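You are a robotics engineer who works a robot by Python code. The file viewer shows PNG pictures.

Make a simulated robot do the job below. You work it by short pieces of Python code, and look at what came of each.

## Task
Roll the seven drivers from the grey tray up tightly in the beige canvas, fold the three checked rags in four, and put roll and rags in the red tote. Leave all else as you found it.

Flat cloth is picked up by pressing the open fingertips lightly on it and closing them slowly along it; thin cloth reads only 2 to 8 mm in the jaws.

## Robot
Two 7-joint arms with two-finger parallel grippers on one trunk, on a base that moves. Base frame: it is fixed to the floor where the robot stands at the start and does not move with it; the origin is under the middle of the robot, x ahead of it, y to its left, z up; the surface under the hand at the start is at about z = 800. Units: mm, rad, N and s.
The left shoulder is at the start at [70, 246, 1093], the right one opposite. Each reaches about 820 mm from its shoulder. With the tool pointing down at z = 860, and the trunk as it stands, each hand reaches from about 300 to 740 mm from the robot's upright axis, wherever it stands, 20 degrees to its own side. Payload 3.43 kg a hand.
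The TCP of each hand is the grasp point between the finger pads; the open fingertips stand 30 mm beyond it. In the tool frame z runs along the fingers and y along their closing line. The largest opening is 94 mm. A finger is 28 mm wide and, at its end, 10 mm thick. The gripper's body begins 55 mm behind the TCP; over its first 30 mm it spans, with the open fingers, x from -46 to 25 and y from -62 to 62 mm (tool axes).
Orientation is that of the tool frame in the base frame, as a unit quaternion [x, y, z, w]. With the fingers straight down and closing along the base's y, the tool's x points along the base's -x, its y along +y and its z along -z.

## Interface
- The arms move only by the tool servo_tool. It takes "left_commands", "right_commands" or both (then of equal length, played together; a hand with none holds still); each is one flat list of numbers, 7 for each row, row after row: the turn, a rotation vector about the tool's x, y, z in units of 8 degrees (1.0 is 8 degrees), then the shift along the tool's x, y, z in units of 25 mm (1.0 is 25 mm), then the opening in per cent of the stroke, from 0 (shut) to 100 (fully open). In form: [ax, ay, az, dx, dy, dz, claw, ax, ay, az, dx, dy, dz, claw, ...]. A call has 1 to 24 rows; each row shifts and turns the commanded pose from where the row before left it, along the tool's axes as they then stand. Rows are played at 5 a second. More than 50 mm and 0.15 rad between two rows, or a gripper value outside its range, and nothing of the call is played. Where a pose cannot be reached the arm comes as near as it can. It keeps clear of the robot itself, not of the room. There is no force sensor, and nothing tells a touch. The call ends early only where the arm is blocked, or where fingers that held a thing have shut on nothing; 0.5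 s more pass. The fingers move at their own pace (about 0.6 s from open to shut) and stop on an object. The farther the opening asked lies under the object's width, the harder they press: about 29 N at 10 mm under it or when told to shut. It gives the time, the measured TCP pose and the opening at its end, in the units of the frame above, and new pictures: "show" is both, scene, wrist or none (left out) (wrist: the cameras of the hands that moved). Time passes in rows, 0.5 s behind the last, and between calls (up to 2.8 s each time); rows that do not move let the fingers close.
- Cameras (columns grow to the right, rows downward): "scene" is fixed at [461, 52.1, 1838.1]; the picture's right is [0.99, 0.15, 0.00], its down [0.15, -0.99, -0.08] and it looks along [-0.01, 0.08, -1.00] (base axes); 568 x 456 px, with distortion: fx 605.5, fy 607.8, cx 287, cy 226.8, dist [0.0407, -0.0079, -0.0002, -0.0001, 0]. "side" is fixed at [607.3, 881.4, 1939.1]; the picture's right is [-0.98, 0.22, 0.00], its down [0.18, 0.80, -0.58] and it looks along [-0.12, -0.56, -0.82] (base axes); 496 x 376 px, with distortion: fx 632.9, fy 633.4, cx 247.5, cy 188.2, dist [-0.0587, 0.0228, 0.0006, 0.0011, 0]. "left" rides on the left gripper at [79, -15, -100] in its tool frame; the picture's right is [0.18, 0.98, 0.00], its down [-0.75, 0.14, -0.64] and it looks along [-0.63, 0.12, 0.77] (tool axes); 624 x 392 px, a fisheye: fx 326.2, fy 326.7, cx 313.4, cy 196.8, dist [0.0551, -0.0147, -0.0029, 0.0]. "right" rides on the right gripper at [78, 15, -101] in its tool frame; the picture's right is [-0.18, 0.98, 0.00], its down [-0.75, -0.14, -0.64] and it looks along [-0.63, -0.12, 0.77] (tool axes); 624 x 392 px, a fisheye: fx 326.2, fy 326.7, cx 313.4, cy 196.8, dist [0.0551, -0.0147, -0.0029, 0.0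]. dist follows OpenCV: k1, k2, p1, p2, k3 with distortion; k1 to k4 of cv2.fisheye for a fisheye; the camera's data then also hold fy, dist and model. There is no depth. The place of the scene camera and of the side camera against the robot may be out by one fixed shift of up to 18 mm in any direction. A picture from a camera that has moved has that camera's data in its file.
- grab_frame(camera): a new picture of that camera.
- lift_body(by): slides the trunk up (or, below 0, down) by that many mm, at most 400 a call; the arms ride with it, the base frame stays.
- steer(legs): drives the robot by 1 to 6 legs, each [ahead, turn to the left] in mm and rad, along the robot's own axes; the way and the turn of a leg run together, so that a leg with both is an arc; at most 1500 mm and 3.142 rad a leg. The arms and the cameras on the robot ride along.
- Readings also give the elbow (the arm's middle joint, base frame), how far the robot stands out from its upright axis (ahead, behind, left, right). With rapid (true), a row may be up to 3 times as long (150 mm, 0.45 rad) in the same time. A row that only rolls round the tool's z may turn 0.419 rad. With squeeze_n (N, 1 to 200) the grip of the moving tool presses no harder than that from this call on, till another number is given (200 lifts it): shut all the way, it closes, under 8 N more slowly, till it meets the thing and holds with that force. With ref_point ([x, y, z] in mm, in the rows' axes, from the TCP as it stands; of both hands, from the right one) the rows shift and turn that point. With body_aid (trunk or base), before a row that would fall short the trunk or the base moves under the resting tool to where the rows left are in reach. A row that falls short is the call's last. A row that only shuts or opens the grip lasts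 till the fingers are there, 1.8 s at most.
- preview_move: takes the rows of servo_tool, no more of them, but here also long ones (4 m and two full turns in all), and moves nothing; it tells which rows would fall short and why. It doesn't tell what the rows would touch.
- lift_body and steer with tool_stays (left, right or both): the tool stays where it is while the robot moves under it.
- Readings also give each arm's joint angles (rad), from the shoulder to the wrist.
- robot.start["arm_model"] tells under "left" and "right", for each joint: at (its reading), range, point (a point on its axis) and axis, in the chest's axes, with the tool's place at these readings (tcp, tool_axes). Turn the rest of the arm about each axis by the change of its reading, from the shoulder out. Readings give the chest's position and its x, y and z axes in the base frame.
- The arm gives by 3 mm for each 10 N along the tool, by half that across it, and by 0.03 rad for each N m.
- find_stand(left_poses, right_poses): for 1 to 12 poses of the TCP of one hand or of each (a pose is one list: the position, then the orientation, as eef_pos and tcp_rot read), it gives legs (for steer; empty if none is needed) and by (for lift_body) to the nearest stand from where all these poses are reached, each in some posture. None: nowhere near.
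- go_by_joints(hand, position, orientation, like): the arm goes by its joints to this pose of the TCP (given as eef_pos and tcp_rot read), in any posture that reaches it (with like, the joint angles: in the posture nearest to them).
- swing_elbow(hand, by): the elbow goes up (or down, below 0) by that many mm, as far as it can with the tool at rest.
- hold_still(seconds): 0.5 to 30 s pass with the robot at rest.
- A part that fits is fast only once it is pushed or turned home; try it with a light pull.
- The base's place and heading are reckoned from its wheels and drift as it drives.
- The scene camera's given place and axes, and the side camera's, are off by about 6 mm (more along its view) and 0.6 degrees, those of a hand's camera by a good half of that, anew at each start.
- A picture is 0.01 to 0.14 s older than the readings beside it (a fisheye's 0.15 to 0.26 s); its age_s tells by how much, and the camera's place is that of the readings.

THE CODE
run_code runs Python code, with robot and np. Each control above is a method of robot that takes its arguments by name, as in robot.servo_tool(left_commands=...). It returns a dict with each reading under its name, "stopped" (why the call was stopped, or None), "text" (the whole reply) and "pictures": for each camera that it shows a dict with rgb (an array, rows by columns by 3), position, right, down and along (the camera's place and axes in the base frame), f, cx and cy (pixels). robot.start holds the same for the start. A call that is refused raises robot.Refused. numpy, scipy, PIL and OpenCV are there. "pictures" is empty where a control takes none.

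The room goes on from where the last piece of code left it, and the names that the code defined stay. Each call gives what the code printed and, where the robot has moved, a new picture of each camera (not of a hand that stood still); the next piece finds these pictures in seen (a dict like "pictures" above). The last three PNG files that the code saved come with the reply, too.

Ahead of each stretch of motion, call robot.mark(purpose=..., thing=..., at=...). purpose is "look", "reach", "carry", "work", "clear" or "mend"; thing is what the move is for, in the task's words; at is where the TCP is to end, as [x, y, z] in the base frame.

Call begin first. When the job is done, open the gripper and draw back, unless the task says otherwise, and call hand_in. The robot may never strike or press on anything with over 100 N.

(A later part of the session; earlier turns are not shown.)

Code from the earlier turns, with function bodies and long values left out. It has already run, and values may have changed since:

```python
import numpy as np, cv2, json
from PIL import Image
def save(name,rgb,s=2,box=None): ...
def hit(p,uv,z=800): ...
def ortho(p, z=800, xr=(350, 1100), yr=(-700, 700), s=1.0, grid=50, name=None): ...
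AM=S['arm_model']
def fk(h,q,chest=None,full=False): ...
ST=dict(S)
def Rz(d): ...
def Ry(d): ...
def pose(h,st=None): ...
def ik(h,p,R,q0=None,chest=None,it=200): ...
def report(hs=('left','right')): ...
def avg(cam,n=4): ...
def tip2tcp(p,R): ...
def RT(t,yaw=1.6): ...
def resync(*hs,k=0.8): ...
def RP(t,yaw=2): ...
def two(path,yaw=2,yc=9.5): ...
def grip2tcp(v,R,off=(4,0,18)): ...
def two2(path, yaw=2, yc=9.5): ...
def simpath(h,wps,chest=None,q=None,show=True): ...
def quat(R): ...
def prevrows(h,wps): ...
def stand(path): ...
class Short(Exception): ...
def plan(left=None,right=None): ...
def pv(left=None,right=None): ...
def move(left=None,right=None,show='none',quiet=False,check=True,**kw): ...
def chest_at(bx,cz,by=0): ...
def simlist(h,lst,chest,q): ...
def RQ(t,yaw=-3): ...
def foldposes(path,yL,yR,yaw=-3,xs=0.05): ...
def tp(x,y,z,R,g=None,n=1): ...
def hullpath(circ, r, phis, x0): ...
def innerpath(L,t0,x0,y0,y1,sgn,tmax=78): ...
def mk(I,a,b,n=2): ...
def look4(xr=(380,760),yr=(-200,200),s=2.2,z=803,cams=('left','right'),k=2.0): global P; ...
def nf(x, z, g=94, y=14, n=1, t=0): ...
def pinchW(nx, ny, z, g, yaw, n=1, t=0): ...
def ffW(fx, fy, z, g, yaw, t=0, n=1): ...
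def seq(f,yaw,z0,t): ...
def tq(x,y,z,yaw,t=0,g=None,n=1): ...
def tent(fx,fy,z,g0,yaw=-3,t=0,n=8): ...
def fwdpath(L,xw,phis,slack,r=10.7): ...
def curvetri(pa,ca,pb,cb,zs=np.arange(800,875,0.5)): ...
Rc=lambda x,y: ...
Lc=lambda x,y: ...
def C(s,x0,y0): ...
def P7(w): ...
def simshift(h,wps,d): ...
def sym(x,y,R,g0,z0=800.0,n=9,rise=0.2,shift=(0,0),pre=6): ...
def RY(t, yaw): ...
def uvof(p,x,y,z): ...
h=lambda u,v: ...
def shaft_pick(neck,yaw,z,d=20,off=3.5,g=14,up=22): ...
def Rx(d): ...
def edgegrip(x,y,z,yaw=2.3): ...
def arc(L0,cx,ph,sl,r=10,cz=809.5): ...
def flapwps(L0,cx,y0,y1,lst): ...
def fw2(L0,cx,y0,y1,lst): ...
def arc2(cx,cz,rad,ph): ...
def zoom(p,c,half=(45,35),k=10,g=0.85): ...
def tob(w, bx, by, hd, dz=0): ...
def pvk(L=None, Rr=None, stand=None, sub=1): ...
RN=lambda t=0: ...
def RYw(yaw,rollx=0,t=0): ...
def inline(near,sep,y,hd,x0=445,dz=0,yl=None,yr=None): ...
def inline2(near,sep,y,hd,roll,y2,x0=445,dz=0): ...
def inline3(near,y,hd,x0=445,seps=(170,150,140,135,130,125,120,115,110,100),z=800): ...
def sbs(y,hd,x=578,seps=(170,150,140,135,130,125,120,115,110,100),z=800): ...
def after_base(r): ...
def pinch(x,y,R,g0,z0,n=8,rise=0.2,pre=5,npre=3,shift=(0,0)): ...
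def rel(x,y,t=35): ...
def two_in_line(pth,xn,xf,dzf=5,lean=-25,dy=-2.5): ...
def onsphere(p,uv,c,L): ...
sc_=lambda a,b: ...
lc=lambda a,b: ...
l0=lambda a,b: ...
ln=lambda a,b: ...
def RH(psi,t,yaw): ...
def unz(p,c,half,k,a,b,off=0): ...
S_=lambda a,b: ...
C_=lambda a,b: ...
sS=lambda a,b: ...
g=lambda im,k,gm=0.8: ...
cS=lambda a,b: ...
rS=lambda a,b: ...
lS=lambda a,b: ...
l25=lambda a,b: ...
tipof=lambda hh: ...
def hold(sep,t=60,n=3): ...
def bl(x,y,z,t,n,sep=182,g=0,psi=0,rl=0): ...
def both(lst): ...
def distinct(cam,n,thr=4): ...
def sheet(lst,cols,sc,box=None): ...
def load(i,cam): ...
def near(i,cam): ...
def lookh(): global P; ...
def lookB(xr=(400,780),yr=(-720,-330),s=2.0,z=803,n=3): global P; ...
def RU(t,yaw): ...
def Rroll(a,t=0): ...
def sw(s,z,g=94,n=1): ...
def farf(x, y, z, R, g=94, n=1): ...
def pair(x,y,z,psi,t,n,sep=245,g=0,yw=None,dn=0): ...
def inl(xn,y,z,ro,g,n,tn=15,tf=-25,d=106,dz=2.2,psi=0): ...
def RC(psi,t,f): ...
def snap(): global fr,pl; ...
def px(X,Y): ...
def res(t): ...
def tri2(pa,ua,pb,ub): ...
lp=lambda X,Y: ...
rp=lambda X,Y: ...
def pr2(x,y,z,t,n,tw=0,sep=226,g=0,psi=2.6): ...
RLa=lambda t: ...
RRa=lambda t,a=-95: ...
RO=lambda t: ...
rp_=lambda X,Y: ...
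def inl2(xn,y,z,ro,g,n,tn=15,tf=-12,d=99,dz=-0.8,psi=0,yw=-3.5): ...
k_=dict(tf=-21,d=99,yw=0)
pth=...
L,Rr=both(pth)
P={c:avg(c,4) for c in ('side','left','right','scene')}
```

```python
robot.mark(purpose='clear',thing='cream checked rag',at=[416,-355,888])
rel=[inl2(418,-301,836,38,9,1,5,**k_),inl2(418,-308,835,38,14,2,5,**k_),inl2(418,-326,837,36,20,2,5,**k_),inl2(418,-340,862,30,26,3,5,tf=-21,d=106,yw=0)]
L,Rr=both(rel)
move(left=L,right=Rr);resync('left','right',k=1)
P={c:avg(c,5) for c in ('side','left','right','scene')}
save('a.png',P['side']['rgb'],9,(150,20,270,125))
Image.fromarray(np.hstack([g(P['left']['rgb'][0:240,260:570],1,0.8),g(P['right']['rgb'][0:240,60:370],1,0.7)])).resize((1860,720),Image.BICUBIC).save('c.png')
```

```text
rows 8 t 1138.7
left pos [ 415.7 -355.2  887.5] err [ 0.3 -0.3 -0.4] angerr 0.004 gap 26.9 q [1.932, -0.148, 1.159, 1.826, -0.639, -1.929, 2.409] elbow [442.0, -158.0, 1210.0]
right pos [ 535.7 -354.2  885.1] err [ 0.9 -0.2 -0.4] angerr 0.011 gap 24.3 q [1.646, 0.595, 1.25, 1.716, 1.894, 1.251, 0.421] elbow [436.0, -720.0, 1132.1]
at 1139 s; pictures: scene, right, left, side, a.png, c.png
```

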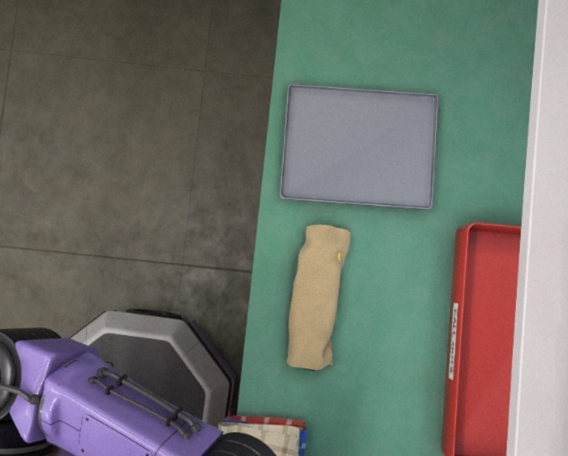

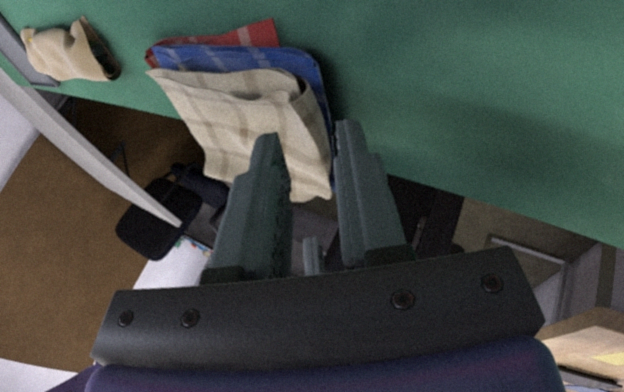

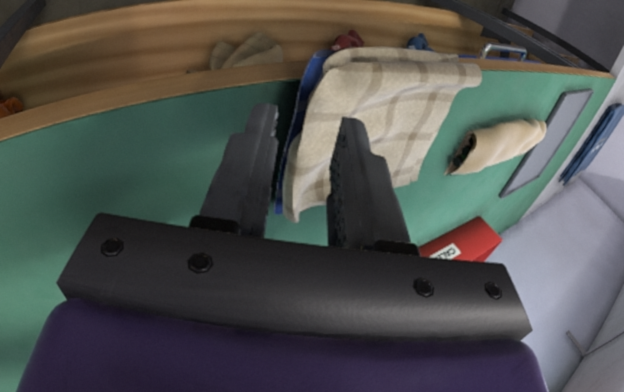

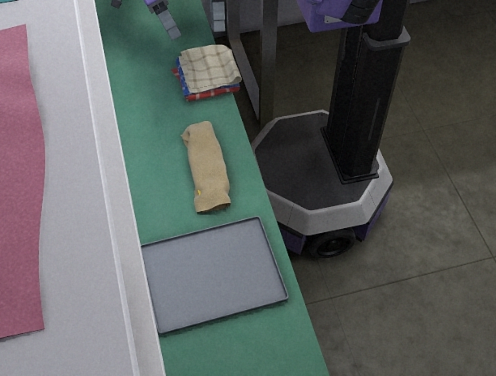

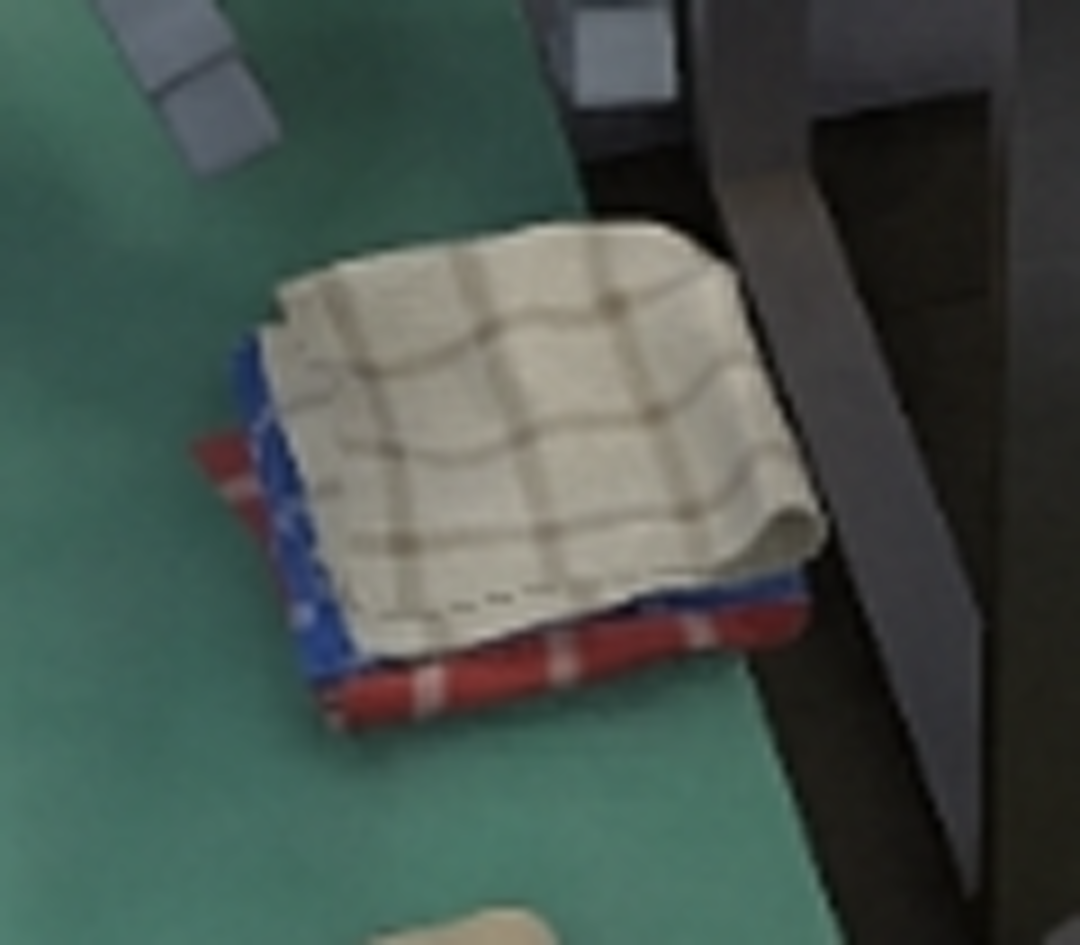

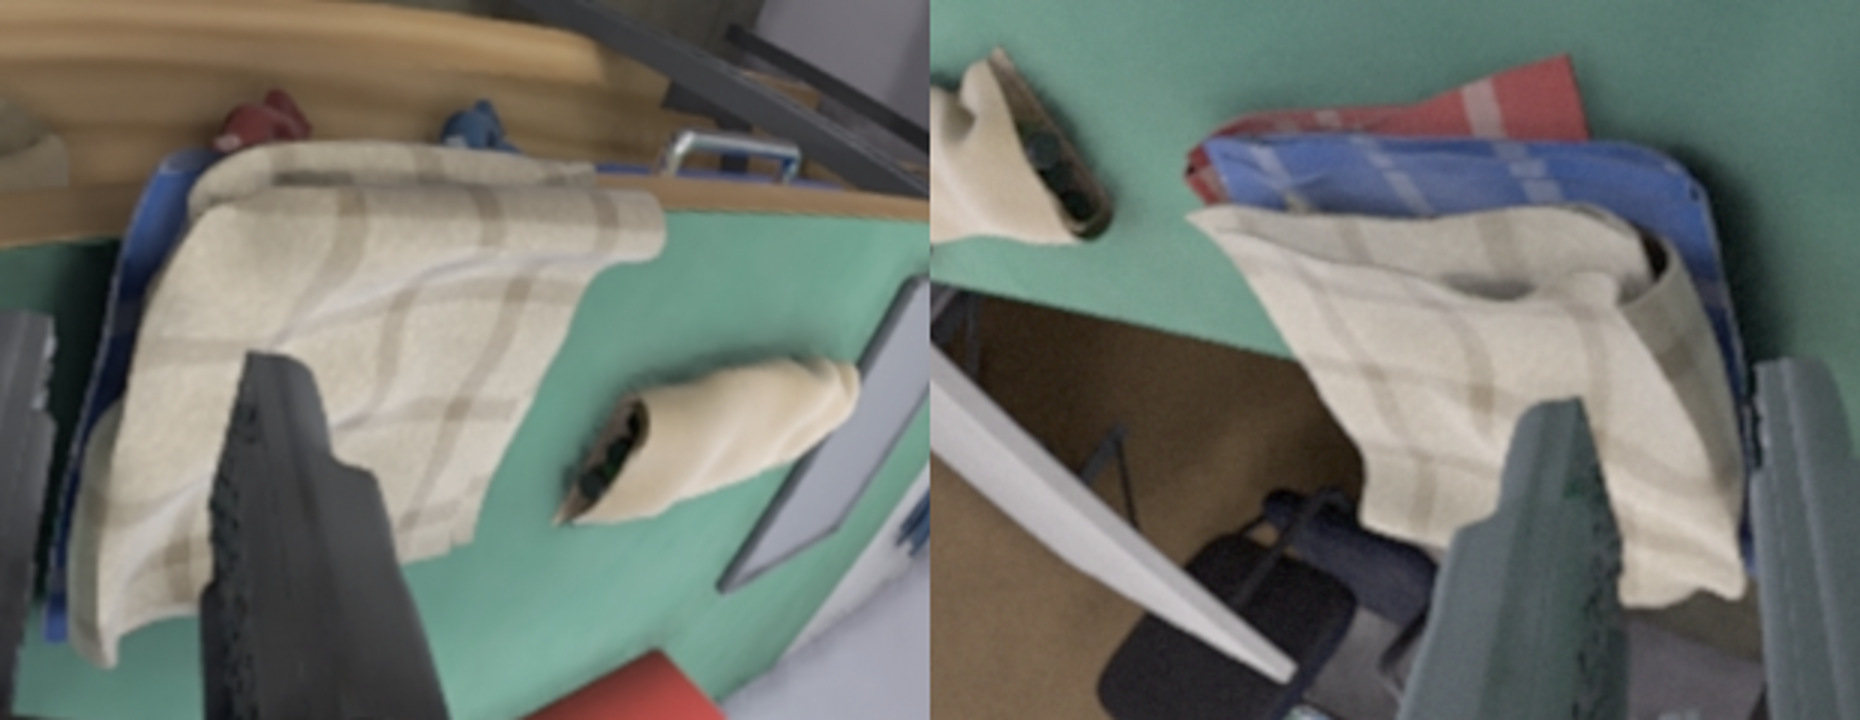

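```python
def vv(x,y,z,lam,g,n,d=88,be=15,psi=2.6,ro=0):
    M=Rz(psi)@Rx(ro);v=M@np.array([0,d/2,0])
    Rl=M@RT(lam,0)@Ry(-be);Rr_=M@RU(lam,0)@Ry(-be)
    c=np.array([x,y,z],float)
    return tp(*(c+v),Rl,g,n),tp(*(c-v),Rr_,g,n)
a,b=vv(416,-243,826,72,60,1);print(np.round(a['R'],2),np.round(b['R'],2))
def chestat(bx,by,hd,z): 
    return (np.array([bx+1,by,z]),Rz(hd))
for bx in (-25,-70,20):
  for cz in (1124,):
    ch=chestat(bx,-341,0.7,cz)
    for h,i in (('left',0),('right',1)):
        p0,R0=pose(h)
        mid=[tp(400,-255,900,Rroll(135,15),40,1),tp(440,-380,900,Rroll(-45,0),40,1)][i]
        lst=[(p0+np.array([bx-105,0,0])*0.0,R0),(mid['p'],mid['R'])]+[(w[i]['p'],w[i]['R']) for w in (vv(365,-243,850,50,60,1),vv(375,-243,836,72,60,1),vv(416,-243,826,72,60,1),vv(400,-243,980,30,0,1))]
        print(bx,h)
        for r_ in simlist(h,lst,ch,np.array(ST[h+'_joint angles'])): print('   ',r_)
```

```text
[[ 0.2   0.31  0.93]
 [ 0.98  0.01 -0.22]
 [-0.08  0.95 -0.3 ]] [[ 0.29 -0.31  0.91]
 [-0.95 -0.01  0.3 ]
 [-0.08 -0.95 -0.3 ]]
-25 left
    (np.float64(0.0), np.float64(0.0), [1.81, -0.11, 1.12, 1.44, -0.73, -2.04, 2.1], [323.0, -150.0, 1179.0], [400.0, -450.0, 1051.0])
    (np.float64(0.0), np.float64(0.0), [1.68, 0.7, 1.43, 2.19, -1.27, -1.74, 1.25], [280.0, 73.0, 1146.0], [343.0, -255.0, 1112.0])
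    (np.float64(65.7), np.float64(0.14), [1.4, 1.23, 1.04, 2.51, -2.79, -1.36, 0.59], [157.0, 171.0, 1088.0], [233.0, -131.0, 962.0])
    (np.float64(0.1), np.float64(0.0), [1.76, 0.5, 0.36, 2.48, -2.86, -2.07, 1.63], [301.0, 38.0, 1145.0], [168.0, -151.0, 902.0])
    (np.float64(0.2), np.float64(0.001), [1.82, 0.42, 0.35, 2.37, -2.86, -1.92, 1.65], [309.0, 18.0, 1164.0], [210.0, -151.0, 892.0])
    (np.float64(0.2), np.float64(0.0), [2.97, 0.58, 0.37, 2.51, -1.36, -0.49, 0.01], [111.0, 55.0, 1364.0], [289.0, -147.0, 1164.0])
-25 right
    (np.float64(0.0), np.float64(0.0), [1.58, 0.26, 1.25, 0.98, 1.94, 1.59, -0.03], [336.0, -632.0, 1118.0], [603.0, -444.0, 1038.0])
    (np.float64(0.0), np.float64(0.0), [2.07, 0.36, 1.02, 1.77, 1.6, 1.37, 1.6], [304.0, -661.0, 1244.0], [440.0, -380.0, 1120.0])
    (np.float64(0.0), np.float64(0.0), [1.41, 0.34, 1.2, 2.29, -0.3, 1.81, 3.0], [327.0, -654.0, 1069.0], [207.0, -351.0, 987.0])
    (np.float64(0.0), np.float64(0.0), [1.39, 0.17, 0.92, 2.17, -0.89, 2.11, 3.0], [330.0, -610.0, 1054.0], [178.0, -353.0, 902.0])
    (np.float64(0.0), np.float64(0.0), [1.27, 0.3, 1.04, 2.07, -0.87, 1.87, 3.0], [317.0, -645.0, 1026.0], [219.0, -353.0, 892.0])
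    (np.float64(0.0), np.float64(0.0), [1.83, 0.45, 1.49, 2.17, 0.79, 1.51, 2.84], [315.0, -683.0, 1192.0], [298.0, -349.0, 1164.0])
-70 left
    (np.float64(0.0), np.float64(0.0), [1.75, -0.14, 1.13, 1.25, -0.76, -2.07, 1.98], [279.0, -158.0, 1163.0], [400.0, -450.0, 1051.0])
    (np.float64(0.0), np.float64(0.0), [1.66, 0.66, 1.45, 2.03, -1.27, -1.71, 1.12], [242.0, 64.0, 1143.0], [343.0, -255.0, 1112.0])
    (np.float64(6.3), np.float64(0.013), [1.41, 1.16, 1.13, 2.51, -2.69, -1.27, 0.52], [130.0, 163.0, 1090.0], [202.0, -148.0, 984.0])
    (np.float64(0.1), np.float64(0.0), [1.87, 0.43, 0.35, 2.39, -2.86, -1.89, 1.63], [261.0, 20.0, 1175.0], [168.0, -151.0, 902.0])
    (np.float64(0.0), np.float64(0.0), [1.91, 0.33, 0.32, 2.27, -2.86, -1.75, 1.68], [268.0, -6.0, 1189.0], [210.0, -151.0, 892.0])
    (np.float64(11.2), np.float64(0.027), [2.97, 0.09, 0.22, 2.35, -2.86, 0.13, 1.37], [76.0, -73.0, 1404.0], [290.0, -147.0, 1156.0])
-70 right
    (np.float64(0.1), np.float64(0.0), [1.52, -0.0, 1.2, 0.44, 1.92, 1.86, -0.33], [292.0, -555.0, 1097.0], [603.0, -444.0, 1038.0])
    (np.float64(0.1), np.float64(0.0), [2.03, 0.3, 1.0, 1.58, 1.64, 1.4, 1.46], [267.0, -644.0, 1235.0], [440.0, -380.0, 1120.0])
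    (np.float64(0.1), np.float64(0.001), [1.42, 0.39, 1.23, 2.19, -0.19, 1.64, 3.0], [279.0, -667.0, 1073.0], [207.0, -351.0, 987.0])
    (np.float64(0.0), np.float64(0.0), [1.3, 0.3, 1.04, 2.09, -0.84, 1.87, 3.0], [275.0, -646.0, 1035.0], [178.0, -353.0, 902.0])
    (np.float64(0.0), np.float64(0.0), [1.19, 0.38, 1.17, 1.98, -0.8, 1.65, 3.0], [260.0, -664.0, 1010.0], [219.0, -353.0, 892.0])
    (np.float64(0.0), np.float64(0.0), [1.85, 0.45, 1.45, 2.03, 0.86, 1.41, 2.76], [270.0, -682.0, 1195.0], [298.0, -349.0, 1164.0])
20 left
    (np.float64(0.0), np.float64(0.0), [1.86, -0.1, 1.13, 1.6, -0.7, -2.0, 2.21], [366.0, -148.0, 1193.0], [400.0, -450.0, 1051.0])
    (np.float64(0.0), np.float64(0.0), [1.7, 0.72, 1.42, 2.34, -1.26, -1.76, 1.39], [321.0, 78.0, 1151.0], [343.0, -255.0, 1112.0])
    (np.float64(124.9), np.float64(0.276), [1.93, 1.05, 0.42, 2.51, -2.86, -1.49, 0.95], [238.0, 153.0, 1153.0], [268.0, -110.0, 948.0])
    (np.float64(11.1), np.float64(0.032), [1.62, 0.55, 0.36, 2.51, -2.86, -2.28, 1.64], [340.0, 50.0, 1108.0], [176.0, -150.0, 894.0])
    (np.float64(0.0), np.float64(0.0), [1.71, 0.48, 0.36, 2.46, -2.86, -2.1, 1.65], [349.0, 35.0, 1134.0], [210.0, -151.0, 892.0])
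    (np.float64(69.1), np.float64(0.14), [2.92, 0.96, 0.49, 2.51, -1.4, -0.91, 0.16], [151.0, 135.0, 1292.0], [329.0, -130.0, 1190.0])
20 right
    (np.float64(0.0), np.float64(0.0), [1.61, 0.41, 1.26, 1.28, 1.94, 1.45, 0.15], [372.0, -672.0, 1125.0], [603.0, -444.0, 1038.0])
    (np.float64(0.0), np.float64(0.0), [2.1, 0.4, 1.04, 1.94, 1.57, 1.34, 1.74], [341.0, -673.0, 1250.0], [440.0, -380.0, 1120.0])
    (np.float64(0.0), np.float64(0.0), [1.41, 0.26, 1.15, 2.36, -0.4, 2.0, 3.0], [376.0, -630.0, 1066.0], [207.0, -351.0, 987.0])
    (np.float64(0.0), np.float64(0.0), [1.48, -0.02, 0.82, 2.22, -0.93, 2.38, 3.0], [379.0, -556.0, 1077.0], [178.0, -353.0, 902.0])
    (np.float64(0.0), np.float64(0.0), [1.36, 0.17, 0.91, 2.15, -0.92, 2.12, 3.0], [373.0, -608.0, 1046.0], [219.0, -353.0, 892.0])
    (np.float64(0.0), np.float64(0.0), [1.79, 0.43, 1.55, 2.28, 0.7, 1.64, 2.9], [364.0, -677.0, 1183.0], [298.0, -349.0, 1164.0])
at 1139 s; pictures: none, as the robot has not moved
```

```python
rng=np.random.default_rng(0)
def sols(h,w,ch,N=60):
    rg=np.array(AM[h]['range']);out=[]
    for _ in range(N):
        q0=rg[:,0]+(rg[:,1]-rg[:,0])*rng.uniform(.1,.9,7)
        q,e1,e2=ik(h,w['p'],w['R'],q0,ch,120)
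        if e1<1 and e2<0.01:
            m=np.min(np.minimum(q-rg[:,0],rg[:,1]-q));out.append((round(m,2),np.round(q,2).tolist(),np.round(fk(h,q,ch,True)[2][3]).tolist()))
    return sorted(out,reverse=True)
print(AM['left']['range'])
for bx in (-60,-150):
    ch=chestat(bx,-342,0.7,1124)
    for h,i in (('left',0),('right',1)):
        s=sols(h,vv(416,-243,826,70,60,1)[i],ch)
        print(bx,h,len(s))
        for t in sorted([t for t in s if t[0]>0.1],key=lambda t:t[2][2])[::3]: print('    ',t)
```

```text
[[-1.15192, 2.96706], [-0.40143, 2.56563], [-2.56563, 2.56563], [0.03491, 2.51327], [-2.86234, 2.86234], [-2.86234, 2.86234], [-3.00197, 3.00197]]
-60 left 45
     (np.float64(0.19), [0.19, 1.02, 2.13, 2.31, -0.85, 1.05, 2.81], [53.0, 139.0, 957.0])
     (np.float64(0.2), [1.91, 0.38, 0.34, 2.31, -0.8, 1.72, -2.57], [273.0, 8.0, 1188.0])
     (np.float64(0.2), [1.98, 0.17, 0.25, 2.31, -0.72, 1.78, -2.4], [282.0, -51.0, 1211.0])
-60 right 43
     (np.float64(0.18), [-0.09, 0.13, 2.3, 2.01, 2.68, -0.95, -0.48], [7.0, -603.0, 833.0])
     (np.float64(0.11), [0.07, 0.26, 2.16, 2.01, 2.75, -1.1, -0.25], [53.0, -637.0, 840.0])
     (np.float64(0.11), [1.62, 0.1, 0.82, 2.01, -0.52, 1.75, -2.89], [305.0, -592.0, 1119.0])
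     (np.float64(0.31), [1.8, -0.09, 0.68, 2.01, -0.36, 1.72, -2.65], [298.0, -540.0, 1167.0])
-150 left 25
     (np.float64(0.33), [0.32, 0.84, 2.23, 2.06, -0.59, 0.88, 2.67], [-1.0, 106.0, 930.0])
     (np.float64(0.46), [1.9, 0.45, 0.44, 2.06, -0.64, 1.35, -2.47], [177.0, 23.0, 1183.0])
     (np.float64(0.46), [2.01, 0.15, 0.25, 2.06, -0.57, 1.43, -2.19], [190.0, -57.0, 1220.0])
-150 right 47
     (np.float64(0.27), [0.23, 0.15, 2.3, 1.78, -0.76, 0.95, 2.23], [8.0, -607.0, 846.0])
     (np.float64(0.2), [0.87, 0.41, 1.63, 1.78, -0.69, 1.25, 2.8], [137.0, -675.0, 946.0])
     (np.float64(0.27), [1.85, -0.11, 0.6, 1.78, -2.59, -1.36, 1.46], [205.0, -536.0, 1180.0])
at 1139 s; pictures: none, as the robot has not moved
```

```python
def simall(seqL,seqR,ch,qs=None,last=None):
    out={}
    for h,sq in (('left',seqL),('right',seqR)):
        q=np.array(ST[h+'_joint angles']) if qs is None else qs[h]
        r=simlist(h,[(w['p'],w['R']) for w in sq],ch,q);out[h]=np.array(r[-1][2])
        for t in (r if last is None else r[-last:]): print(h[0],'%.0f %.2f'%(t[0],t[1]),t[2],t[3],t[4])
    return out
for bx,cz in ((-130,1124),(-180,1124),(-130,1200)):
    print(bx,cz)
    ch=chestat(bx,-342,0.7,cz)
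    sq=[vv(400,-260,900,15,50,1,d=150),vv(385,-243,850,45,60,1),vv(400,-243,826,58,60,1),vv(422,-243,810,58,0,1),vv(410,-243,900,50,0,1),vv(420,-243,990,35,0,1)]
    L,Rr=both(sq);simall(L,Rr,ch)
```

```text
-130 1124
l 0 0.00 [1.5, 0.96, 1.6, 1.94, -1.3, -1.42, -0.17] [125.0, 128.0, 1112.0] [339.0, -131.0, 1105.0]
l 0 0.00 [1.23, 1.08, 1.5, 2.26, -2.39, -1.13, 0.19] [89.0, 148.0, 1068.0] [230.0, -149.0, 1000.0]
l 0 0.00 [0.3, 0.89, 2.29, 2.2, -2.86, -1.07, -0.13] [13.0, 117.0, 940.0] [215.0, -150.0, 939.0]
l 0 0.00 [0.21, 0.76, 2.42, 2.1, -2.86, -1.0, -0.31] [4.0, 90.0, 910.0] [237.0, -150.0, 923.0]
l 0 0.00 [0.51, 0.88, 2.38, 2.26, -2.33, -1.38, -0.19] [52.0, 116.0, 960.0] [243.0, -150.0, 1037.0]
l 0 0.00 [0.9, 0.77, 2.43, 2.11, -1.62, -1.88, -0.05] [124.0, 94.0, 1004.0] [294.0, -148.0, 1164.0]
r 0 0.00 [1.99, 0.4, 1.04, 1.73, 1.51, 0.98, 2.49] [204.0, -672.0, 1223.0] [351.0, -394.0, 1105.0]
r 0 0.00 [1.52, 0.4, 1.25, 1.96, 0.17, 1.3, 3.0] [222.0, -670.0, 1102.0] [239.0, -351.0, 1000.0]
r 0 0.00 [1.3, 0.4, 1.28, 1.91, -0.3, 1.38, 3.0] [210.0, -671.0, 1041.0] [225.0, -352.0, 939.0]
r 0 0.00 [1.24, 0.39, 1.31, 1.81, -0.29, 1.29, 3.0] [206.0, -668.0, 1028.0] [246.0, -352.0, 923.0]
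r 0 0.00 [1.63, 0.4, 1.27, 1.96, 0.19, 1.3, 2.99] [222.0, -672.0, 1131.0] [252.0, -351.0, 1037.0]
r 0 0.00 [1.97, 0.38, 1.28, 1.81, 0.99, 1.16, 2.73] [205.0, -665.0, 1226.0] [303.0, -349.0, 1164.0]
-180 1124
l 0 0.00 [1.48, 0.84, 1.63, 1.72, -1.26, -1.43, -0.28] [99.0, 104.0, 1106.0] [339.0, -131.0, 1105.0]
l 0 0.00 [1.23, 0.99, 1.56, 2.08, -2.31, -1.06, 0.07] [58.0, 133.0, 1063.0] [230.0, -149.0, 1000.0]
l 0 0.00 [1.06, 0.96, 1.56, 2.03, -2.83, -0.98, 0.26] [51.0, 127.0, 1031.0] [215.0, -150.0, 939.0]
l 0 0.00 [1.05, 0.91, 1.57, 1.92, -2.86, -0.91, 0.24] [60.0, 117.0, 1023.0] [237.0, -150.0, 923.0]
l 0 0.00 [1.44, 0.98, 1.45, 2.08, -2.3, -1.04, 0.1] [69.0, 131.0, 1096.0] [243.0, -150.0, 1037.0]
l 0 0.00 [1.7, 0.9, 1.53, 1.91, -1.53, -1.26, -0.17] [86.0, 116.0, 1149.0] [294.0, -148.0, 1164.0]
r 0 0.00 [1.93, 0.33, 1.05, 1.51, 1.61, 1.0, 2.3] [164.0, -653.0, 1210.0] [351.0, -394.0, 1105.0]
r 0 0.00 [1.58, 0.36, 1.22, 1.8, 0.3, 1.13, 3.0] [176.0, -659.0, 1116.0] [239.0, -351.0, 1000.0]
r 0 0.00 [1.31, 0.38, 1.32, 1.75, -0.19, 1.22, 3.0] [163.0, -665.0, 1044.0] [225.0, -352.0, 939.0]
r 0 0.00 [1.26, 0.36, 1.34, 1.64, -0.19, 1.13, 3.0] [161.0, -658.0, 1031.0] [246.0, -352.0, 923.0]
r 0 0.00 [1.67, 0.36, 1.23, 1.79, 0.32, 1.13, 2.98] [175.0, -661.0, 1141.0] [252.0, -351.0, 1037.0]
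r 0 0.00 [2.0, 0.3, 1.19, 1.62, 1.16, 1.03, 2.62] [158.0, -645.0, 1232.0] [303.0, -349.0, 1164.0]
-130 1200
l 0 0.00 [1.48, 0.93, 1.41, 1.9, -1.47, -1.18, -0.23] [130.0, 122.0, 1177.0] [339.0, -131.0, 1105.0]
l 0 0.00 [1.17, 1.0, 1.36, 2.12, -2.66, -1.01, 0.31] [99.0, 135.0, 1123.0] [230.0, -149.0, 1000.0]
l 41 0.17 [-0.08, 0.56, 2.57, 2.02, -2.86, -0.84, -0.59] [-58.0, 44.0, 945.0] [207.0, -161.0, 936.0]
l 40 0.16 [-0.03, 0.5, 2.57, 1.91, -2.86, -0.78, -0.65] [-45.0, 31.0, 938.0] [229.0, -162.0, 919.0]
l 0 0.00 [0.17, 0.67, 2.56, 2.15, -2.58, -1.23, -0.44] [1.0, 74.0, 971.0] [243.0, -150.0, 1037.0]
l 0 0.00 [0.57, 0.65, 2.57, 2.11, -1.89, -1.81, -0.22] [87.0, 69.0, 1012.0] [294.0, -148.0, 1164.0]
r 0 0.00 [1.85, 0.35, 0.98, 1.69, 1.39, 0.85, 2.6] [219.0, -661.0, 1261.0] [351.0, -394.0, 1105.0]
r 0 0.00 [1.28, 0.38, 1.27, 1.83, -0.03, 1.25, 3.0] [210.0, -666.0, 1112.0] [239.0, -351.0, 1000.0]
r 0 0.00 [1.02, 0.38, 1.36, 1.74, -0.48, 1.26, 3.0] [180.0, -666.0, 1049.0] [225.0, -352.0, 939.0]
r 0 0.00 [0.97, 0.36, 1.42, 1.63, -0.47, 1.16, 3.0] [174.0, -659.0, 1037.0] [246.0, -352.0, 923.0]
r 0 0.00 [1.38, 0.39, 1.29, 1.86, -0.02, 1.27, 2.98] [216.0, -669.0, 1138.0] [252.0, -351.0, 1037.0]
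r 0 0.00 [1.75, 0.38, 1.29, 1.82, 0.74, 1.16, 2.79] [221.0, -666.0, 1241.0] [303.0, -349.0, 1164.0]
at 1139 s; pictures: none, as the robot has not moved
```

```python
for bx,cz in ((-170,1030),(-220,1030),(-200,960)):
    print(bx,cz)
    ch=chestat(bx,-343,0.7,cz)
    sq=[vv(400,-260,900,15,50,1,d=150),vv(385,-243,850,45,60,1),vv(400,-243,826,60,60,1),vv(422,-243,810,60,0,1),vv(410,-243,900,55,0,1),vv(420,-243,1020,42,0,1)]
    L,Rr=both(sq);qs=simall(L,Rr,ch)
    ch=chestat(115,-60,0,cz)
    sq=[vv(735,40,1020,42,0,1),vv(860,-90,1020,42,0,1),vv(895,-90,930,42,0,1),vv(850,-90,875,38,0,1),vv(815,-90,846,26,0,1)]
    L,Rr=both(sq);print('tote');simall(L,Rr,ch,qs,4)
```

```text
-170 1030
l 0 0.00 [1.54, 0.84, 1.81, 1.74, -1.07, -1.71, -0.15] [110.0, 103.0, 1031.0] [339.0, -131.0, 1105.0]
l 0 0.00 [1.29, 1.04, 1.77, 2.2, -2.0, -1.28, 0.0] [61.0, 141.0, 988.0] [230.0, -149.0, 1000.0]
l 0 0.00 [1.12, 1.05, 1.72, 2.22, -2.57, -1.12, 0.14] [50.0, 142.0, 961.0] [212.0, -151.0, 932.0]
l 0 0.00 [1.11, 1.0, 1.71, 2.12, -2.61, -1.06, 0.12] [59.0, 134.0, 954.0] [233.0, -151.0, 916.0]
l 0 0.00 [1.33, 1.03, 1.8, 2.2, -2.13, -1.25, 0.01] [64.0, 140.0, 995.0] [231.0, -150.0, 1022.0]
l 0 0.00 [1.65, 0.88, 1.91, 1.93, -1.41, -1.6, -0.11] [100.0, 112.0, 1056.0] [273.0, -149.0, 1178.0]
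r 0 0.00 [2.09, 0.36, 1.12, 1.52, 1.68, 1.18, 2.21] [155.0, -661.0, 1158.0] [351.0, -394.0, 1105.0]
r 0 0.00 [1.89, 0.36, 1.18, 1.9, 0.59, 1.12, 3.0] [174.0, -662.0, 1108.0] [239.0, -351.0, 1000.0]
r 0 0.00 [1.59, 0.4, 1.27, 1.92, -0.02, 1.32, 3.0] [183.0, -672.0, 1027.0] [221.0, -352.0, 932.0]
r 0 0.00 [1.54, 0.39, 1.28, 1.83, -0.03, 1.24, 3.0] [183.0, -668.0, 1013.0] [243.0, -352.0, 916.0]
r 0 0.00 [1.9, 0.38, 1.23, 1.9, 0.42, 1.18, 2.99] [172.0, -668.0, 1112.0] [241.0, -352.0, 1022.0]
r 0 0.00 [2.24, 0.32, 1.23, 1.64, 1.27, 1.1, 2.55] [133.0, -650.0, 1199.0] [282.0, -350.0, 1178.0]
tote
l 0 0.00 [1.69, 0.19, 1.87, 0.99, -1.59, -1.43, -0.4] [473.0, 213.0, 1072.0] [713.0, 4.0, 1178.0]
l 0 0.00 [1.56, 0.13, 1.82, 0.84, -1.71, -1.21, -0.54] [477.0, 194.0, 1034.0] [748.0, 4.0, 1088.0]
l 0 0.00 [1.47, 0.27, 1.77, 1.13, -1.73, -1.25, -0.35] [472.0, 234.0, 1008.0] [715.0, 5.0, 1042.0]
l 0 0.00 [1.45, 0.26, 1.79, 1.12, -1.52, -1.42, -0.33] [472.0, 233.0, 1003.0] [717.0, 7.0, 1037.0]
r 0 0.00 [2.01, 0.36, 1.25, 1.07, 1.51, 1.05, 1.88] [444.0, -381.0, 1142.0] [722.0, -197.0, 1178.0]
r 0 0.00 [1.83, 0.29, 1.25, 0.93, 1.51, 0.9, 1.86] [465.0, -361.0, 1093.0] [757.0, -197.0, 1088.0]
r 0 0.00 [1.83, 0.4, 1.18, 1.2, 1.42, 0.84, 2.07] [457.0, -394.0, 1091.0] [724.0, -197.0, 1042.0]
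r 0 0.00 [1.82, 0.39, 1.18, 1.18, 1.54, 1.03, 1.94] [459.0, -391.0, 1087.0] [726.0, -195.0, 1037.0]
-220 1030
l 0 0.00 [1.54, 0.71, 1.83, 1.5, -1.09, -1.72, -0.26] [84.0, 74.0, 1029.0] [339.0, -131.0, 1105.0]
l 0 0.00 [1.29, 0.94, 1.8, 2.01, -1.97, -1.22, -0.12] [34.0, 123.0, 982.0] [230.0, -149.0, 1000.0]
l 0 0.00 [1.13, 0.95, 1.77, 2.03, -2.53, -1.04, 0.02] [21.0, 125.0, 953.0] [212.0, -151.0, 932.0]
l 0 0.00 [1.12, 0.9, 1.76, 1.93, -2.56, -0.97, -0.01] [30.0, 115.0, 947.0] [233.0, -151.0, 916.0]
l 0 0.00 [1.32, 0.93, 1.82, 2.01, -2.11, -1.18, -0.11] [37.0, 122.0, 989.0] [231.0, -150.0, 1022.0]
l 0 0.00 [1.63, 0.77, 1.91, 1.72, -1.45, -1.55, -0.23] [71.0, 89.0, 1054.0] [273.0, -149.0, 1178.0]
r 0 0.00 [2.02, 0.26, 1.12, 1.27, 1.74, 1.23, 2.03] [118.0, -633.0, 1143.0] [351.0, -394.0, 1105.0]
r 0 0.00 [1.96, 0.28, 1.07, 1.72, 0.77, 0.92, 3.0] [124.0, -640.0, 1126.0] [239.0, -351.0, 1000.0]
r 0 0.00 [1.6, 0.37, 1.27, 1.75, 0.08, 1.15, 3.0] [136.0, -662.0, 1029.0] [221.0, -352.0, 932.0]
r 0 0.00 [1.55, 0.34, 1.28, 1.65, 0.08, 1.08, 3.0] [137.0, -655.0, 1016.0] [243.0, -352.0, 916.0]
r 0 0.00 [1.93, 0.32, 1.16, 1.72, 0.55, 1.01, 2.98] [124.0, -651.0, 1119.0] [241.0, -352.0, 1022.0]
r 0 0.00 [2.23, 0.23, 1.14, 1.42, 1.43, 1.0, 2.42] [89.0, -624.0, 1197.0] [282.0, -350.0, 1178.0]
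tote
l 0 0.00 [1.68, 0.19, 1.87, 0.99, -1.59, -1.43, -0.4] [473.0, 213.0, 1072.0] [713.0, 4.0, 1178.0]
l 0 0.00 [1.56, 0.13, 1.82, 0.84, -1.71, -1.21, -0.54] [477.0, 194.0, 1034.0] [748.0, 4.0, 1088.0]
l 0 0.00 [1.47, 0.27, 1.77, 1.13, -1.73, -1.26, -0.35] [472.0, 234.0, 1008.0] [715.0, 5.0, 1042.0]
l 0 0.00 [1.45, 0.26, 1.79, 1.12, -1.52, -1.42, -0.33] [472.0, 233.0, 1003.0] [717.0, 7.0, 1037.0]
r 0 0.00 [2.06, 0.34, 1.17, 1.07, 1.61, 1.0, 1.88] [440.0, -378.0, 1152.0] [722.0, -197.0, 1178.0]
r 0 0.00 [1.87, 0.27, 1.16, 0.93, 1.61, 0.85, 1.86] [463.0, -358.0, 1102.0] [757.0, -197.0, 1088.0]
r 0 0.00 [1.89, 0.38, 1.08, 1.2, 1.52, 0.79, 2.08] [455.0, -389.0, 1103.0] [724.0, -197.0, 1042.0]
r 0 0.00 [1.87, 0.37, 1.09, 1.18, 1.64, 0.98, 1.94] [457.0, -386.0, 1098.0] [726.0, -195.0, 1037.0]
-200 960
l 0 0.00 [1.61, 0.71, 1.93, 1.52, -0.95, -1.93, -0.13] [104.0, 73.0, 980.0] [339.0, -131.0, 1105.0]
l 0 0.00 [1.32, 0.95, 1.96, 2.08, -1.77, -1.43, -0.1] [53.0, 126.0, 925.0] [230.0, -149.0, 1000.0]
l 0 0.00 [1.16, 0.99, 1.92, 2.16, -2.3, -1.21, -0.03] [36.0, 133.0, 898.0] [212.0, -151.0, 932.0]
l 0 0.00 [1.15, 0.95, 1.9, 2.07, -2.34, -1.14, -0.07] [44.0, 125.0, 891.0] [233.0, -151.0, 916.0]
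l 0 0.00 [1.36, 0.93, 1.99, 2.07, -1.9, -1.38, -0.12] [58.0, 123.0, 931.0] [231.0, -150.0, 1022.0]
l 0 0.00 [1.69, 0.72, 2.04, 1.67, -1.3, -1.77, -0.17] [98.0, 77.0, 1002.0] [273.0, -149.0, 1178.0]
r 0 0.00 [2.14, 0.28, 1.15, 1.29, 1.76, 1.36, 2.0] [121.0, -639.0, 1105.0] [351.0, -394.0, 1105.0]
r 0 0.00 [2.24, 0.25, 1.0, 1.79, 1.05, 0.85, 2.99] [109.0, -634.0, 1125.0] [239.0, -351.0, 1000.0]
r 0 0.00 [1.83, 0.38, 1.24, 1.87, 0.27, 1.19, 3.0] [147.0, -667.0, 1023.0] [221.0, -352.0, 932.0]
r 0 0.00 [1.78, 0.36, 1.23, 1.78, 0.25, 1.13, 3.0] [151.0, -662.0, 1009.0] [243.0, -352.0, 916.0]
r 0 0.00 [2.19, 0.31, 1.11, 1.78, 0.8, 0.97, 2.97] [114.0, -649.0, 1113.0] [241.0, -352.0, 1022.0]
r 0 0.00 [2.36, 0.22, 1.16, 1.38, 1.57, 1.11, 2.29] [86.0, -622.0, 1157.0] [282.0, -350.0, 1178.0]
tote
l 0 0.00 [1.78, 0.08, 1.99, 0.79, -1.54, -1.56, -0.47] [467.0, 182.0, 1034.0] [713.0, 4.0, 1178.0]
l 0 0.00 [1.65, 0.06, 1.94, 0.72, -1.66, -1.35, -0.58] [475.0, 175.0, 994.0] [748.0, 4.0, 1088.0]
l 0 0.00 [1.54, 0.23, 1.89, 1.09, -1.66, -1.42, -0.36] [474.0, 225.0, 961.0] [715.0, 5.0, 1042.0]
l 0 0.00 [1.52, 0.23, 1.91, 1.08, -1.45, -1.6, -0.3] [474.0, 224.0, 956.0] [717.0, 7.0, 1037.0]
r 0 0.00 [2.14, 0.26, 1.17, 0.89, 1.7, 1.15, 1.71] [434.0, -353.0, 1105.0] [722.0, -197.0, 1178.0]
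r 0 0.00 [1.96, 0.22, 1.17, 0.82, 1.7, 0.99, 1.73] [457.0, -344.0, 1060.0] [757.0, -197.0, 1088.0]
r 0 0.00 [2.0, 0.36, 1.09, 1.16, 1.62, 0.91, 1.96] [446.0, -384.0, 1064.0] [724.0, -197.0, 1042.0]
r 0 0.00 [1.99, 0.35, 1.09, 1.14, 1.72, 1.1, 1.85] [448.0, -382.0, 1061.0] [726.0, -195.0, 1037.0]
at 1139 s; pictures: none, as the robot has not moved
```

```python
Image.fromarray(np.hstack([g(ortho(P['side'],0,(-900,500),(-1100,500),0.55,grid=200),1,0.7),g(ortho(P['right'],0,(-900,500),(-1100,500),0.55,grid=200),1,0.7)])).save('c.png')
save('a.png',g(P['side']['rgb'],1,0.65),3);save('r.png',g(P['right']['rgb'],1,0.65),2.5)
for uv in [(160,235),(200,190),(130,150),(560,290),(500,240)]: print(uv,np.round(hit(P['right'],np.array([uv],float),0)),np.round(hit(P['right'],np.array([uv],float),450)))
```

```text
(160, 235) [-20435.  19000.      0.] [-10252.   9627.    450.]
(200, 190) [-2674.  2479.     0.] [-1072.  1088.   450.]
(130, 150) [-2223.  3672.     0.] [-839. 1705.  450.]
(560, 290) [-1690. -1520.     0.] [-563. -978.  450.]
(500, 240) [-1242.  -843.     0.] [-332. -628.  450.]
at 1139 s; pictures: c.png, a.png, r.png
```

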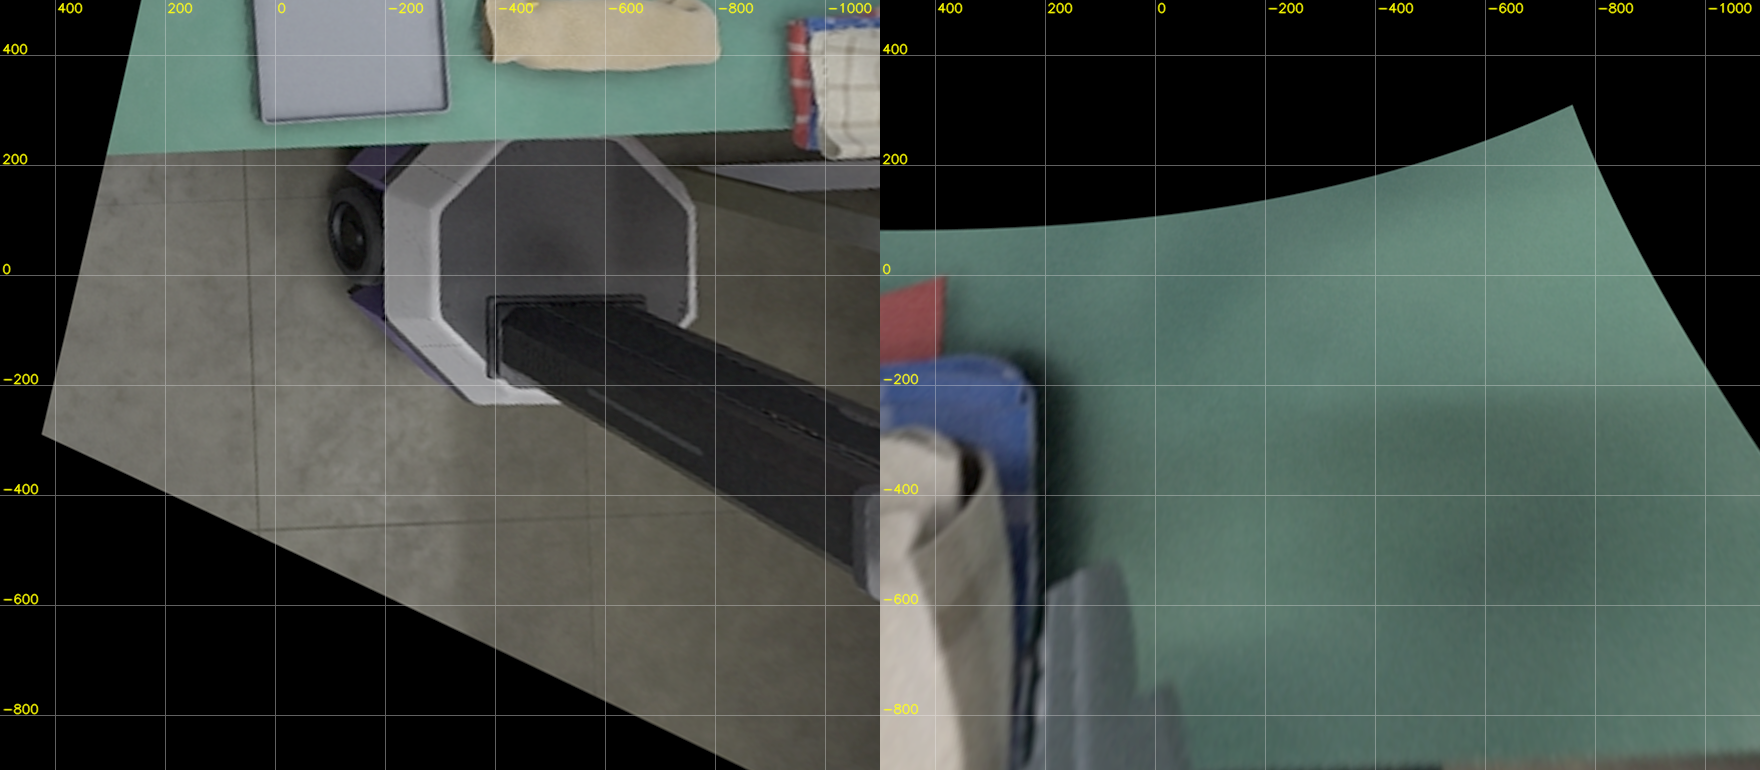

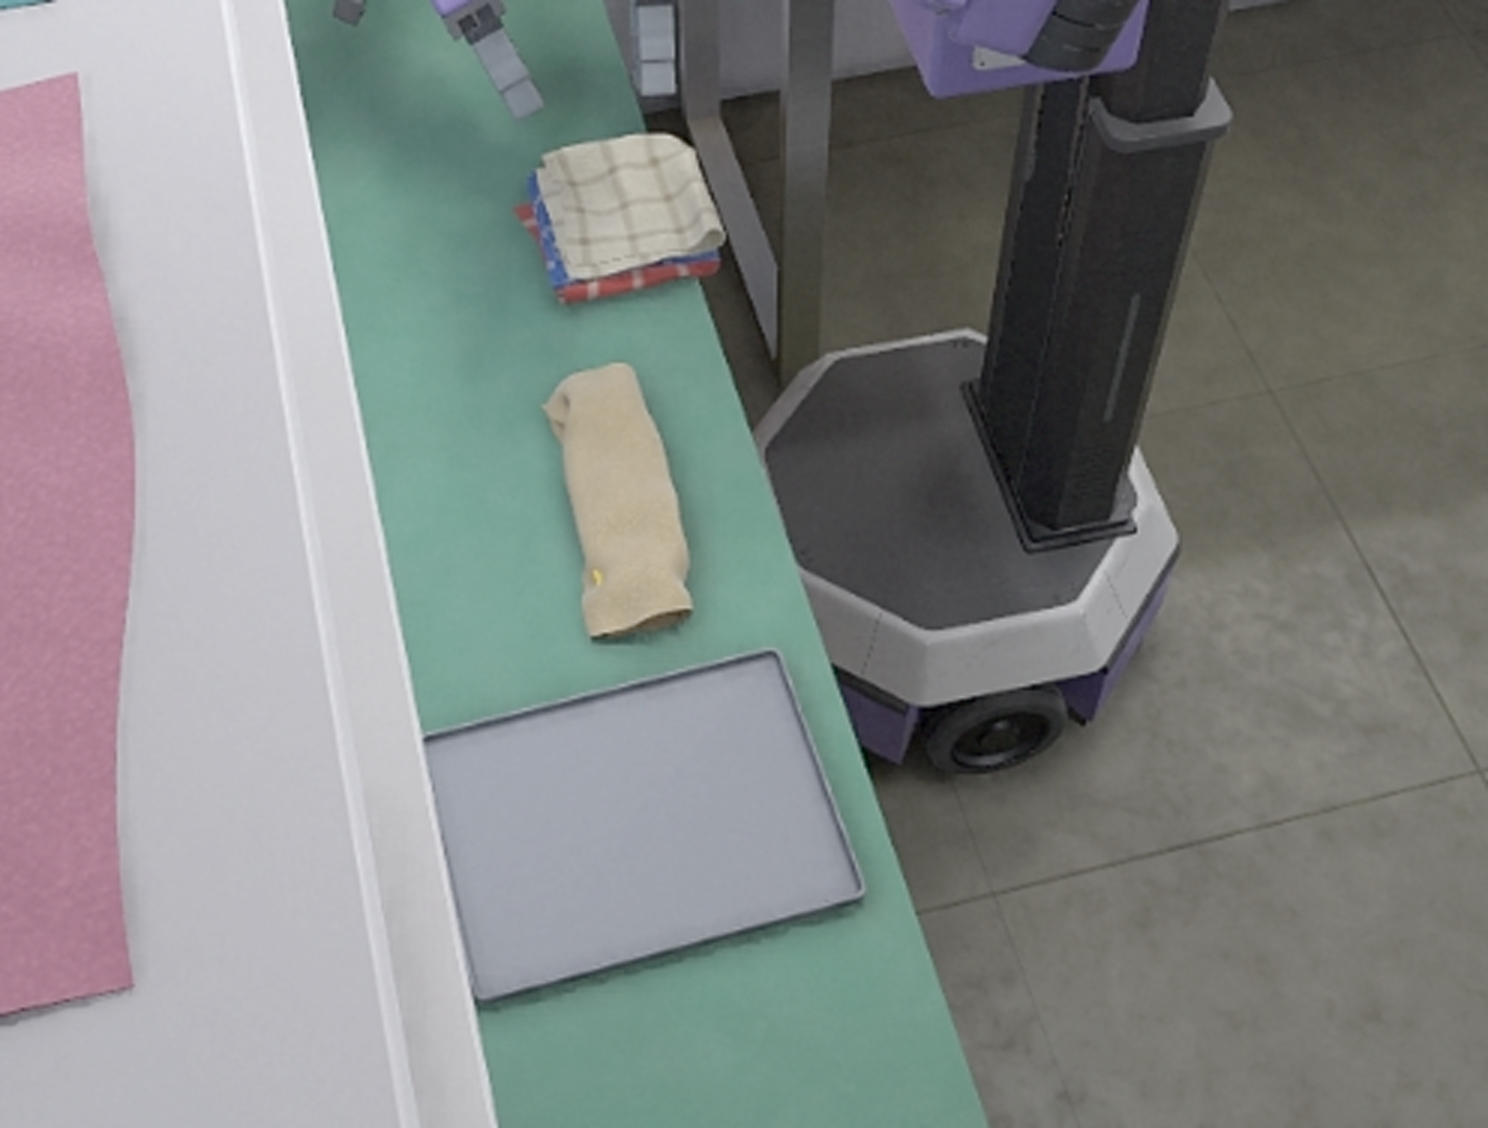

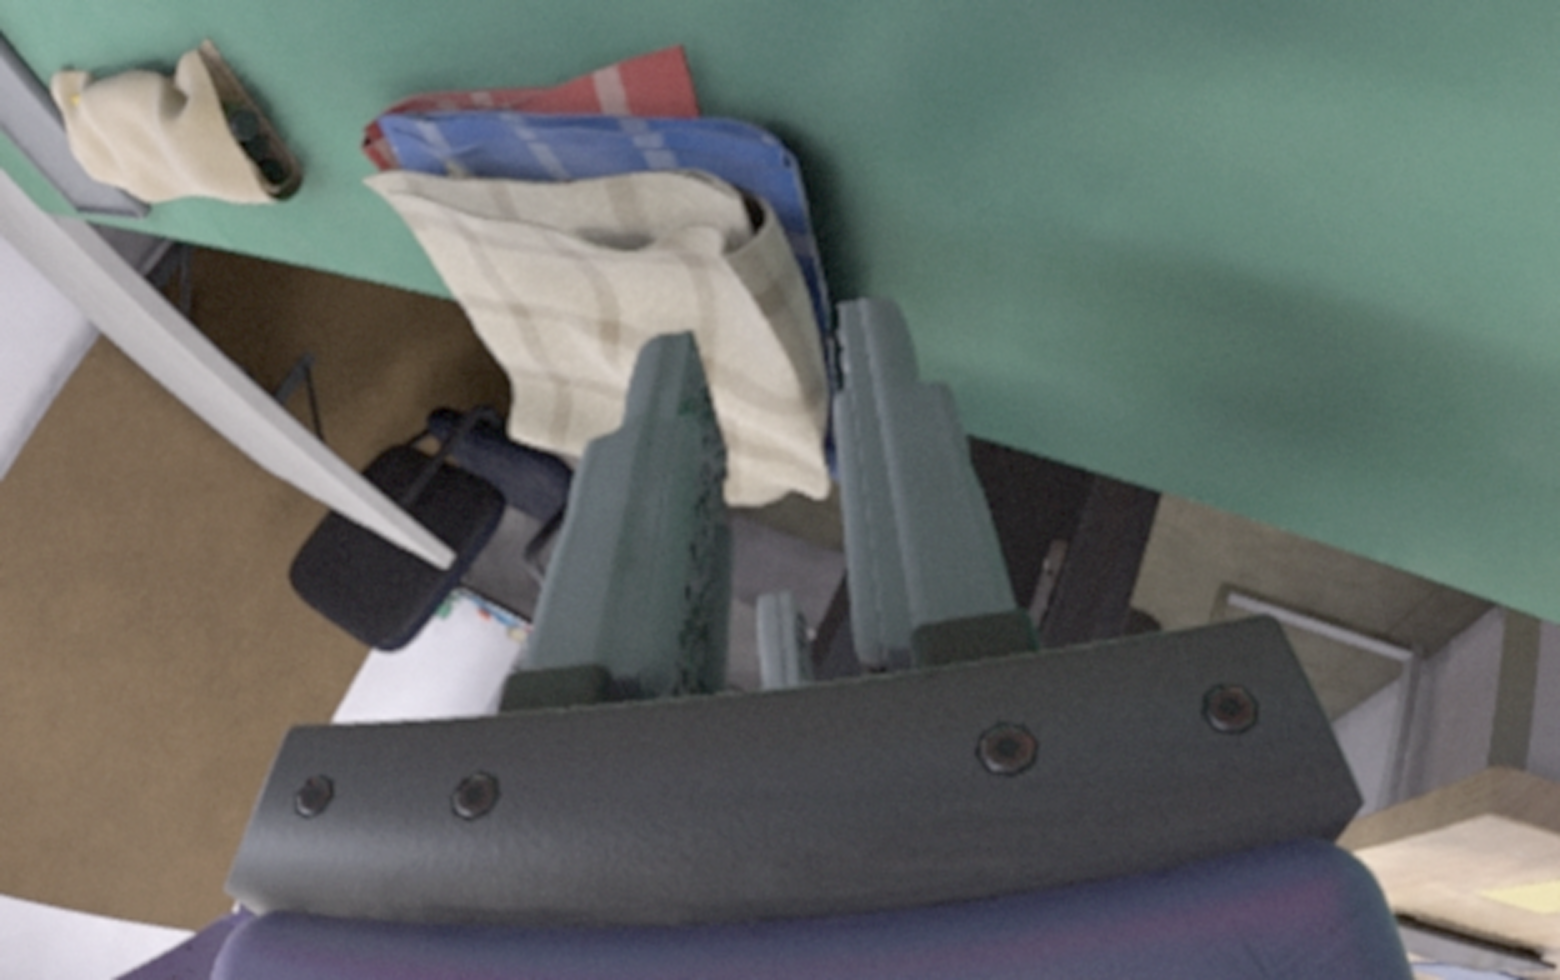

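```python
robot.mark(purpose='reach',thing='stack of three checked rags',at=[350,-200,860])
r=robot.steer(legs=[[-285,0]]);after_base(r);print(r['stopped'],ST['robot x, y, heading'])
r=robot.lift_body(by=-100);after_base(r);print(r['stopped'],ST['chest position']);report()
print(tipof('left'),tipof('right'))
```

```text
None [-192.2, -342.6, 0.014]
None [-189.0, -342.5, 1022.7]
left pos [ 120.5 -358.5  788.6] err [0. 0. 0.] angerr 0.000 gap 26.9 q [1.929, -0.148, 1.161, 1.826, -0.639, -1.932, 2.41] elbow [147.0, -161.0, 1111.0]
right pos [ 240.4 -357.1  786.2] err [0. 0. 0.] angerr 0.000 gap 24.3 q [1.642, 0.599, 1.255, 1.716, 1.888, 1.255, 0.421] elbow [142.0, -724.0, 1032.0]
[ 123.01282497 -343.47695853  762.75442135] [ 229.6837389  -342.88703935  762.05142866]
at 1142 s; pictures: scene, right, left, side
```

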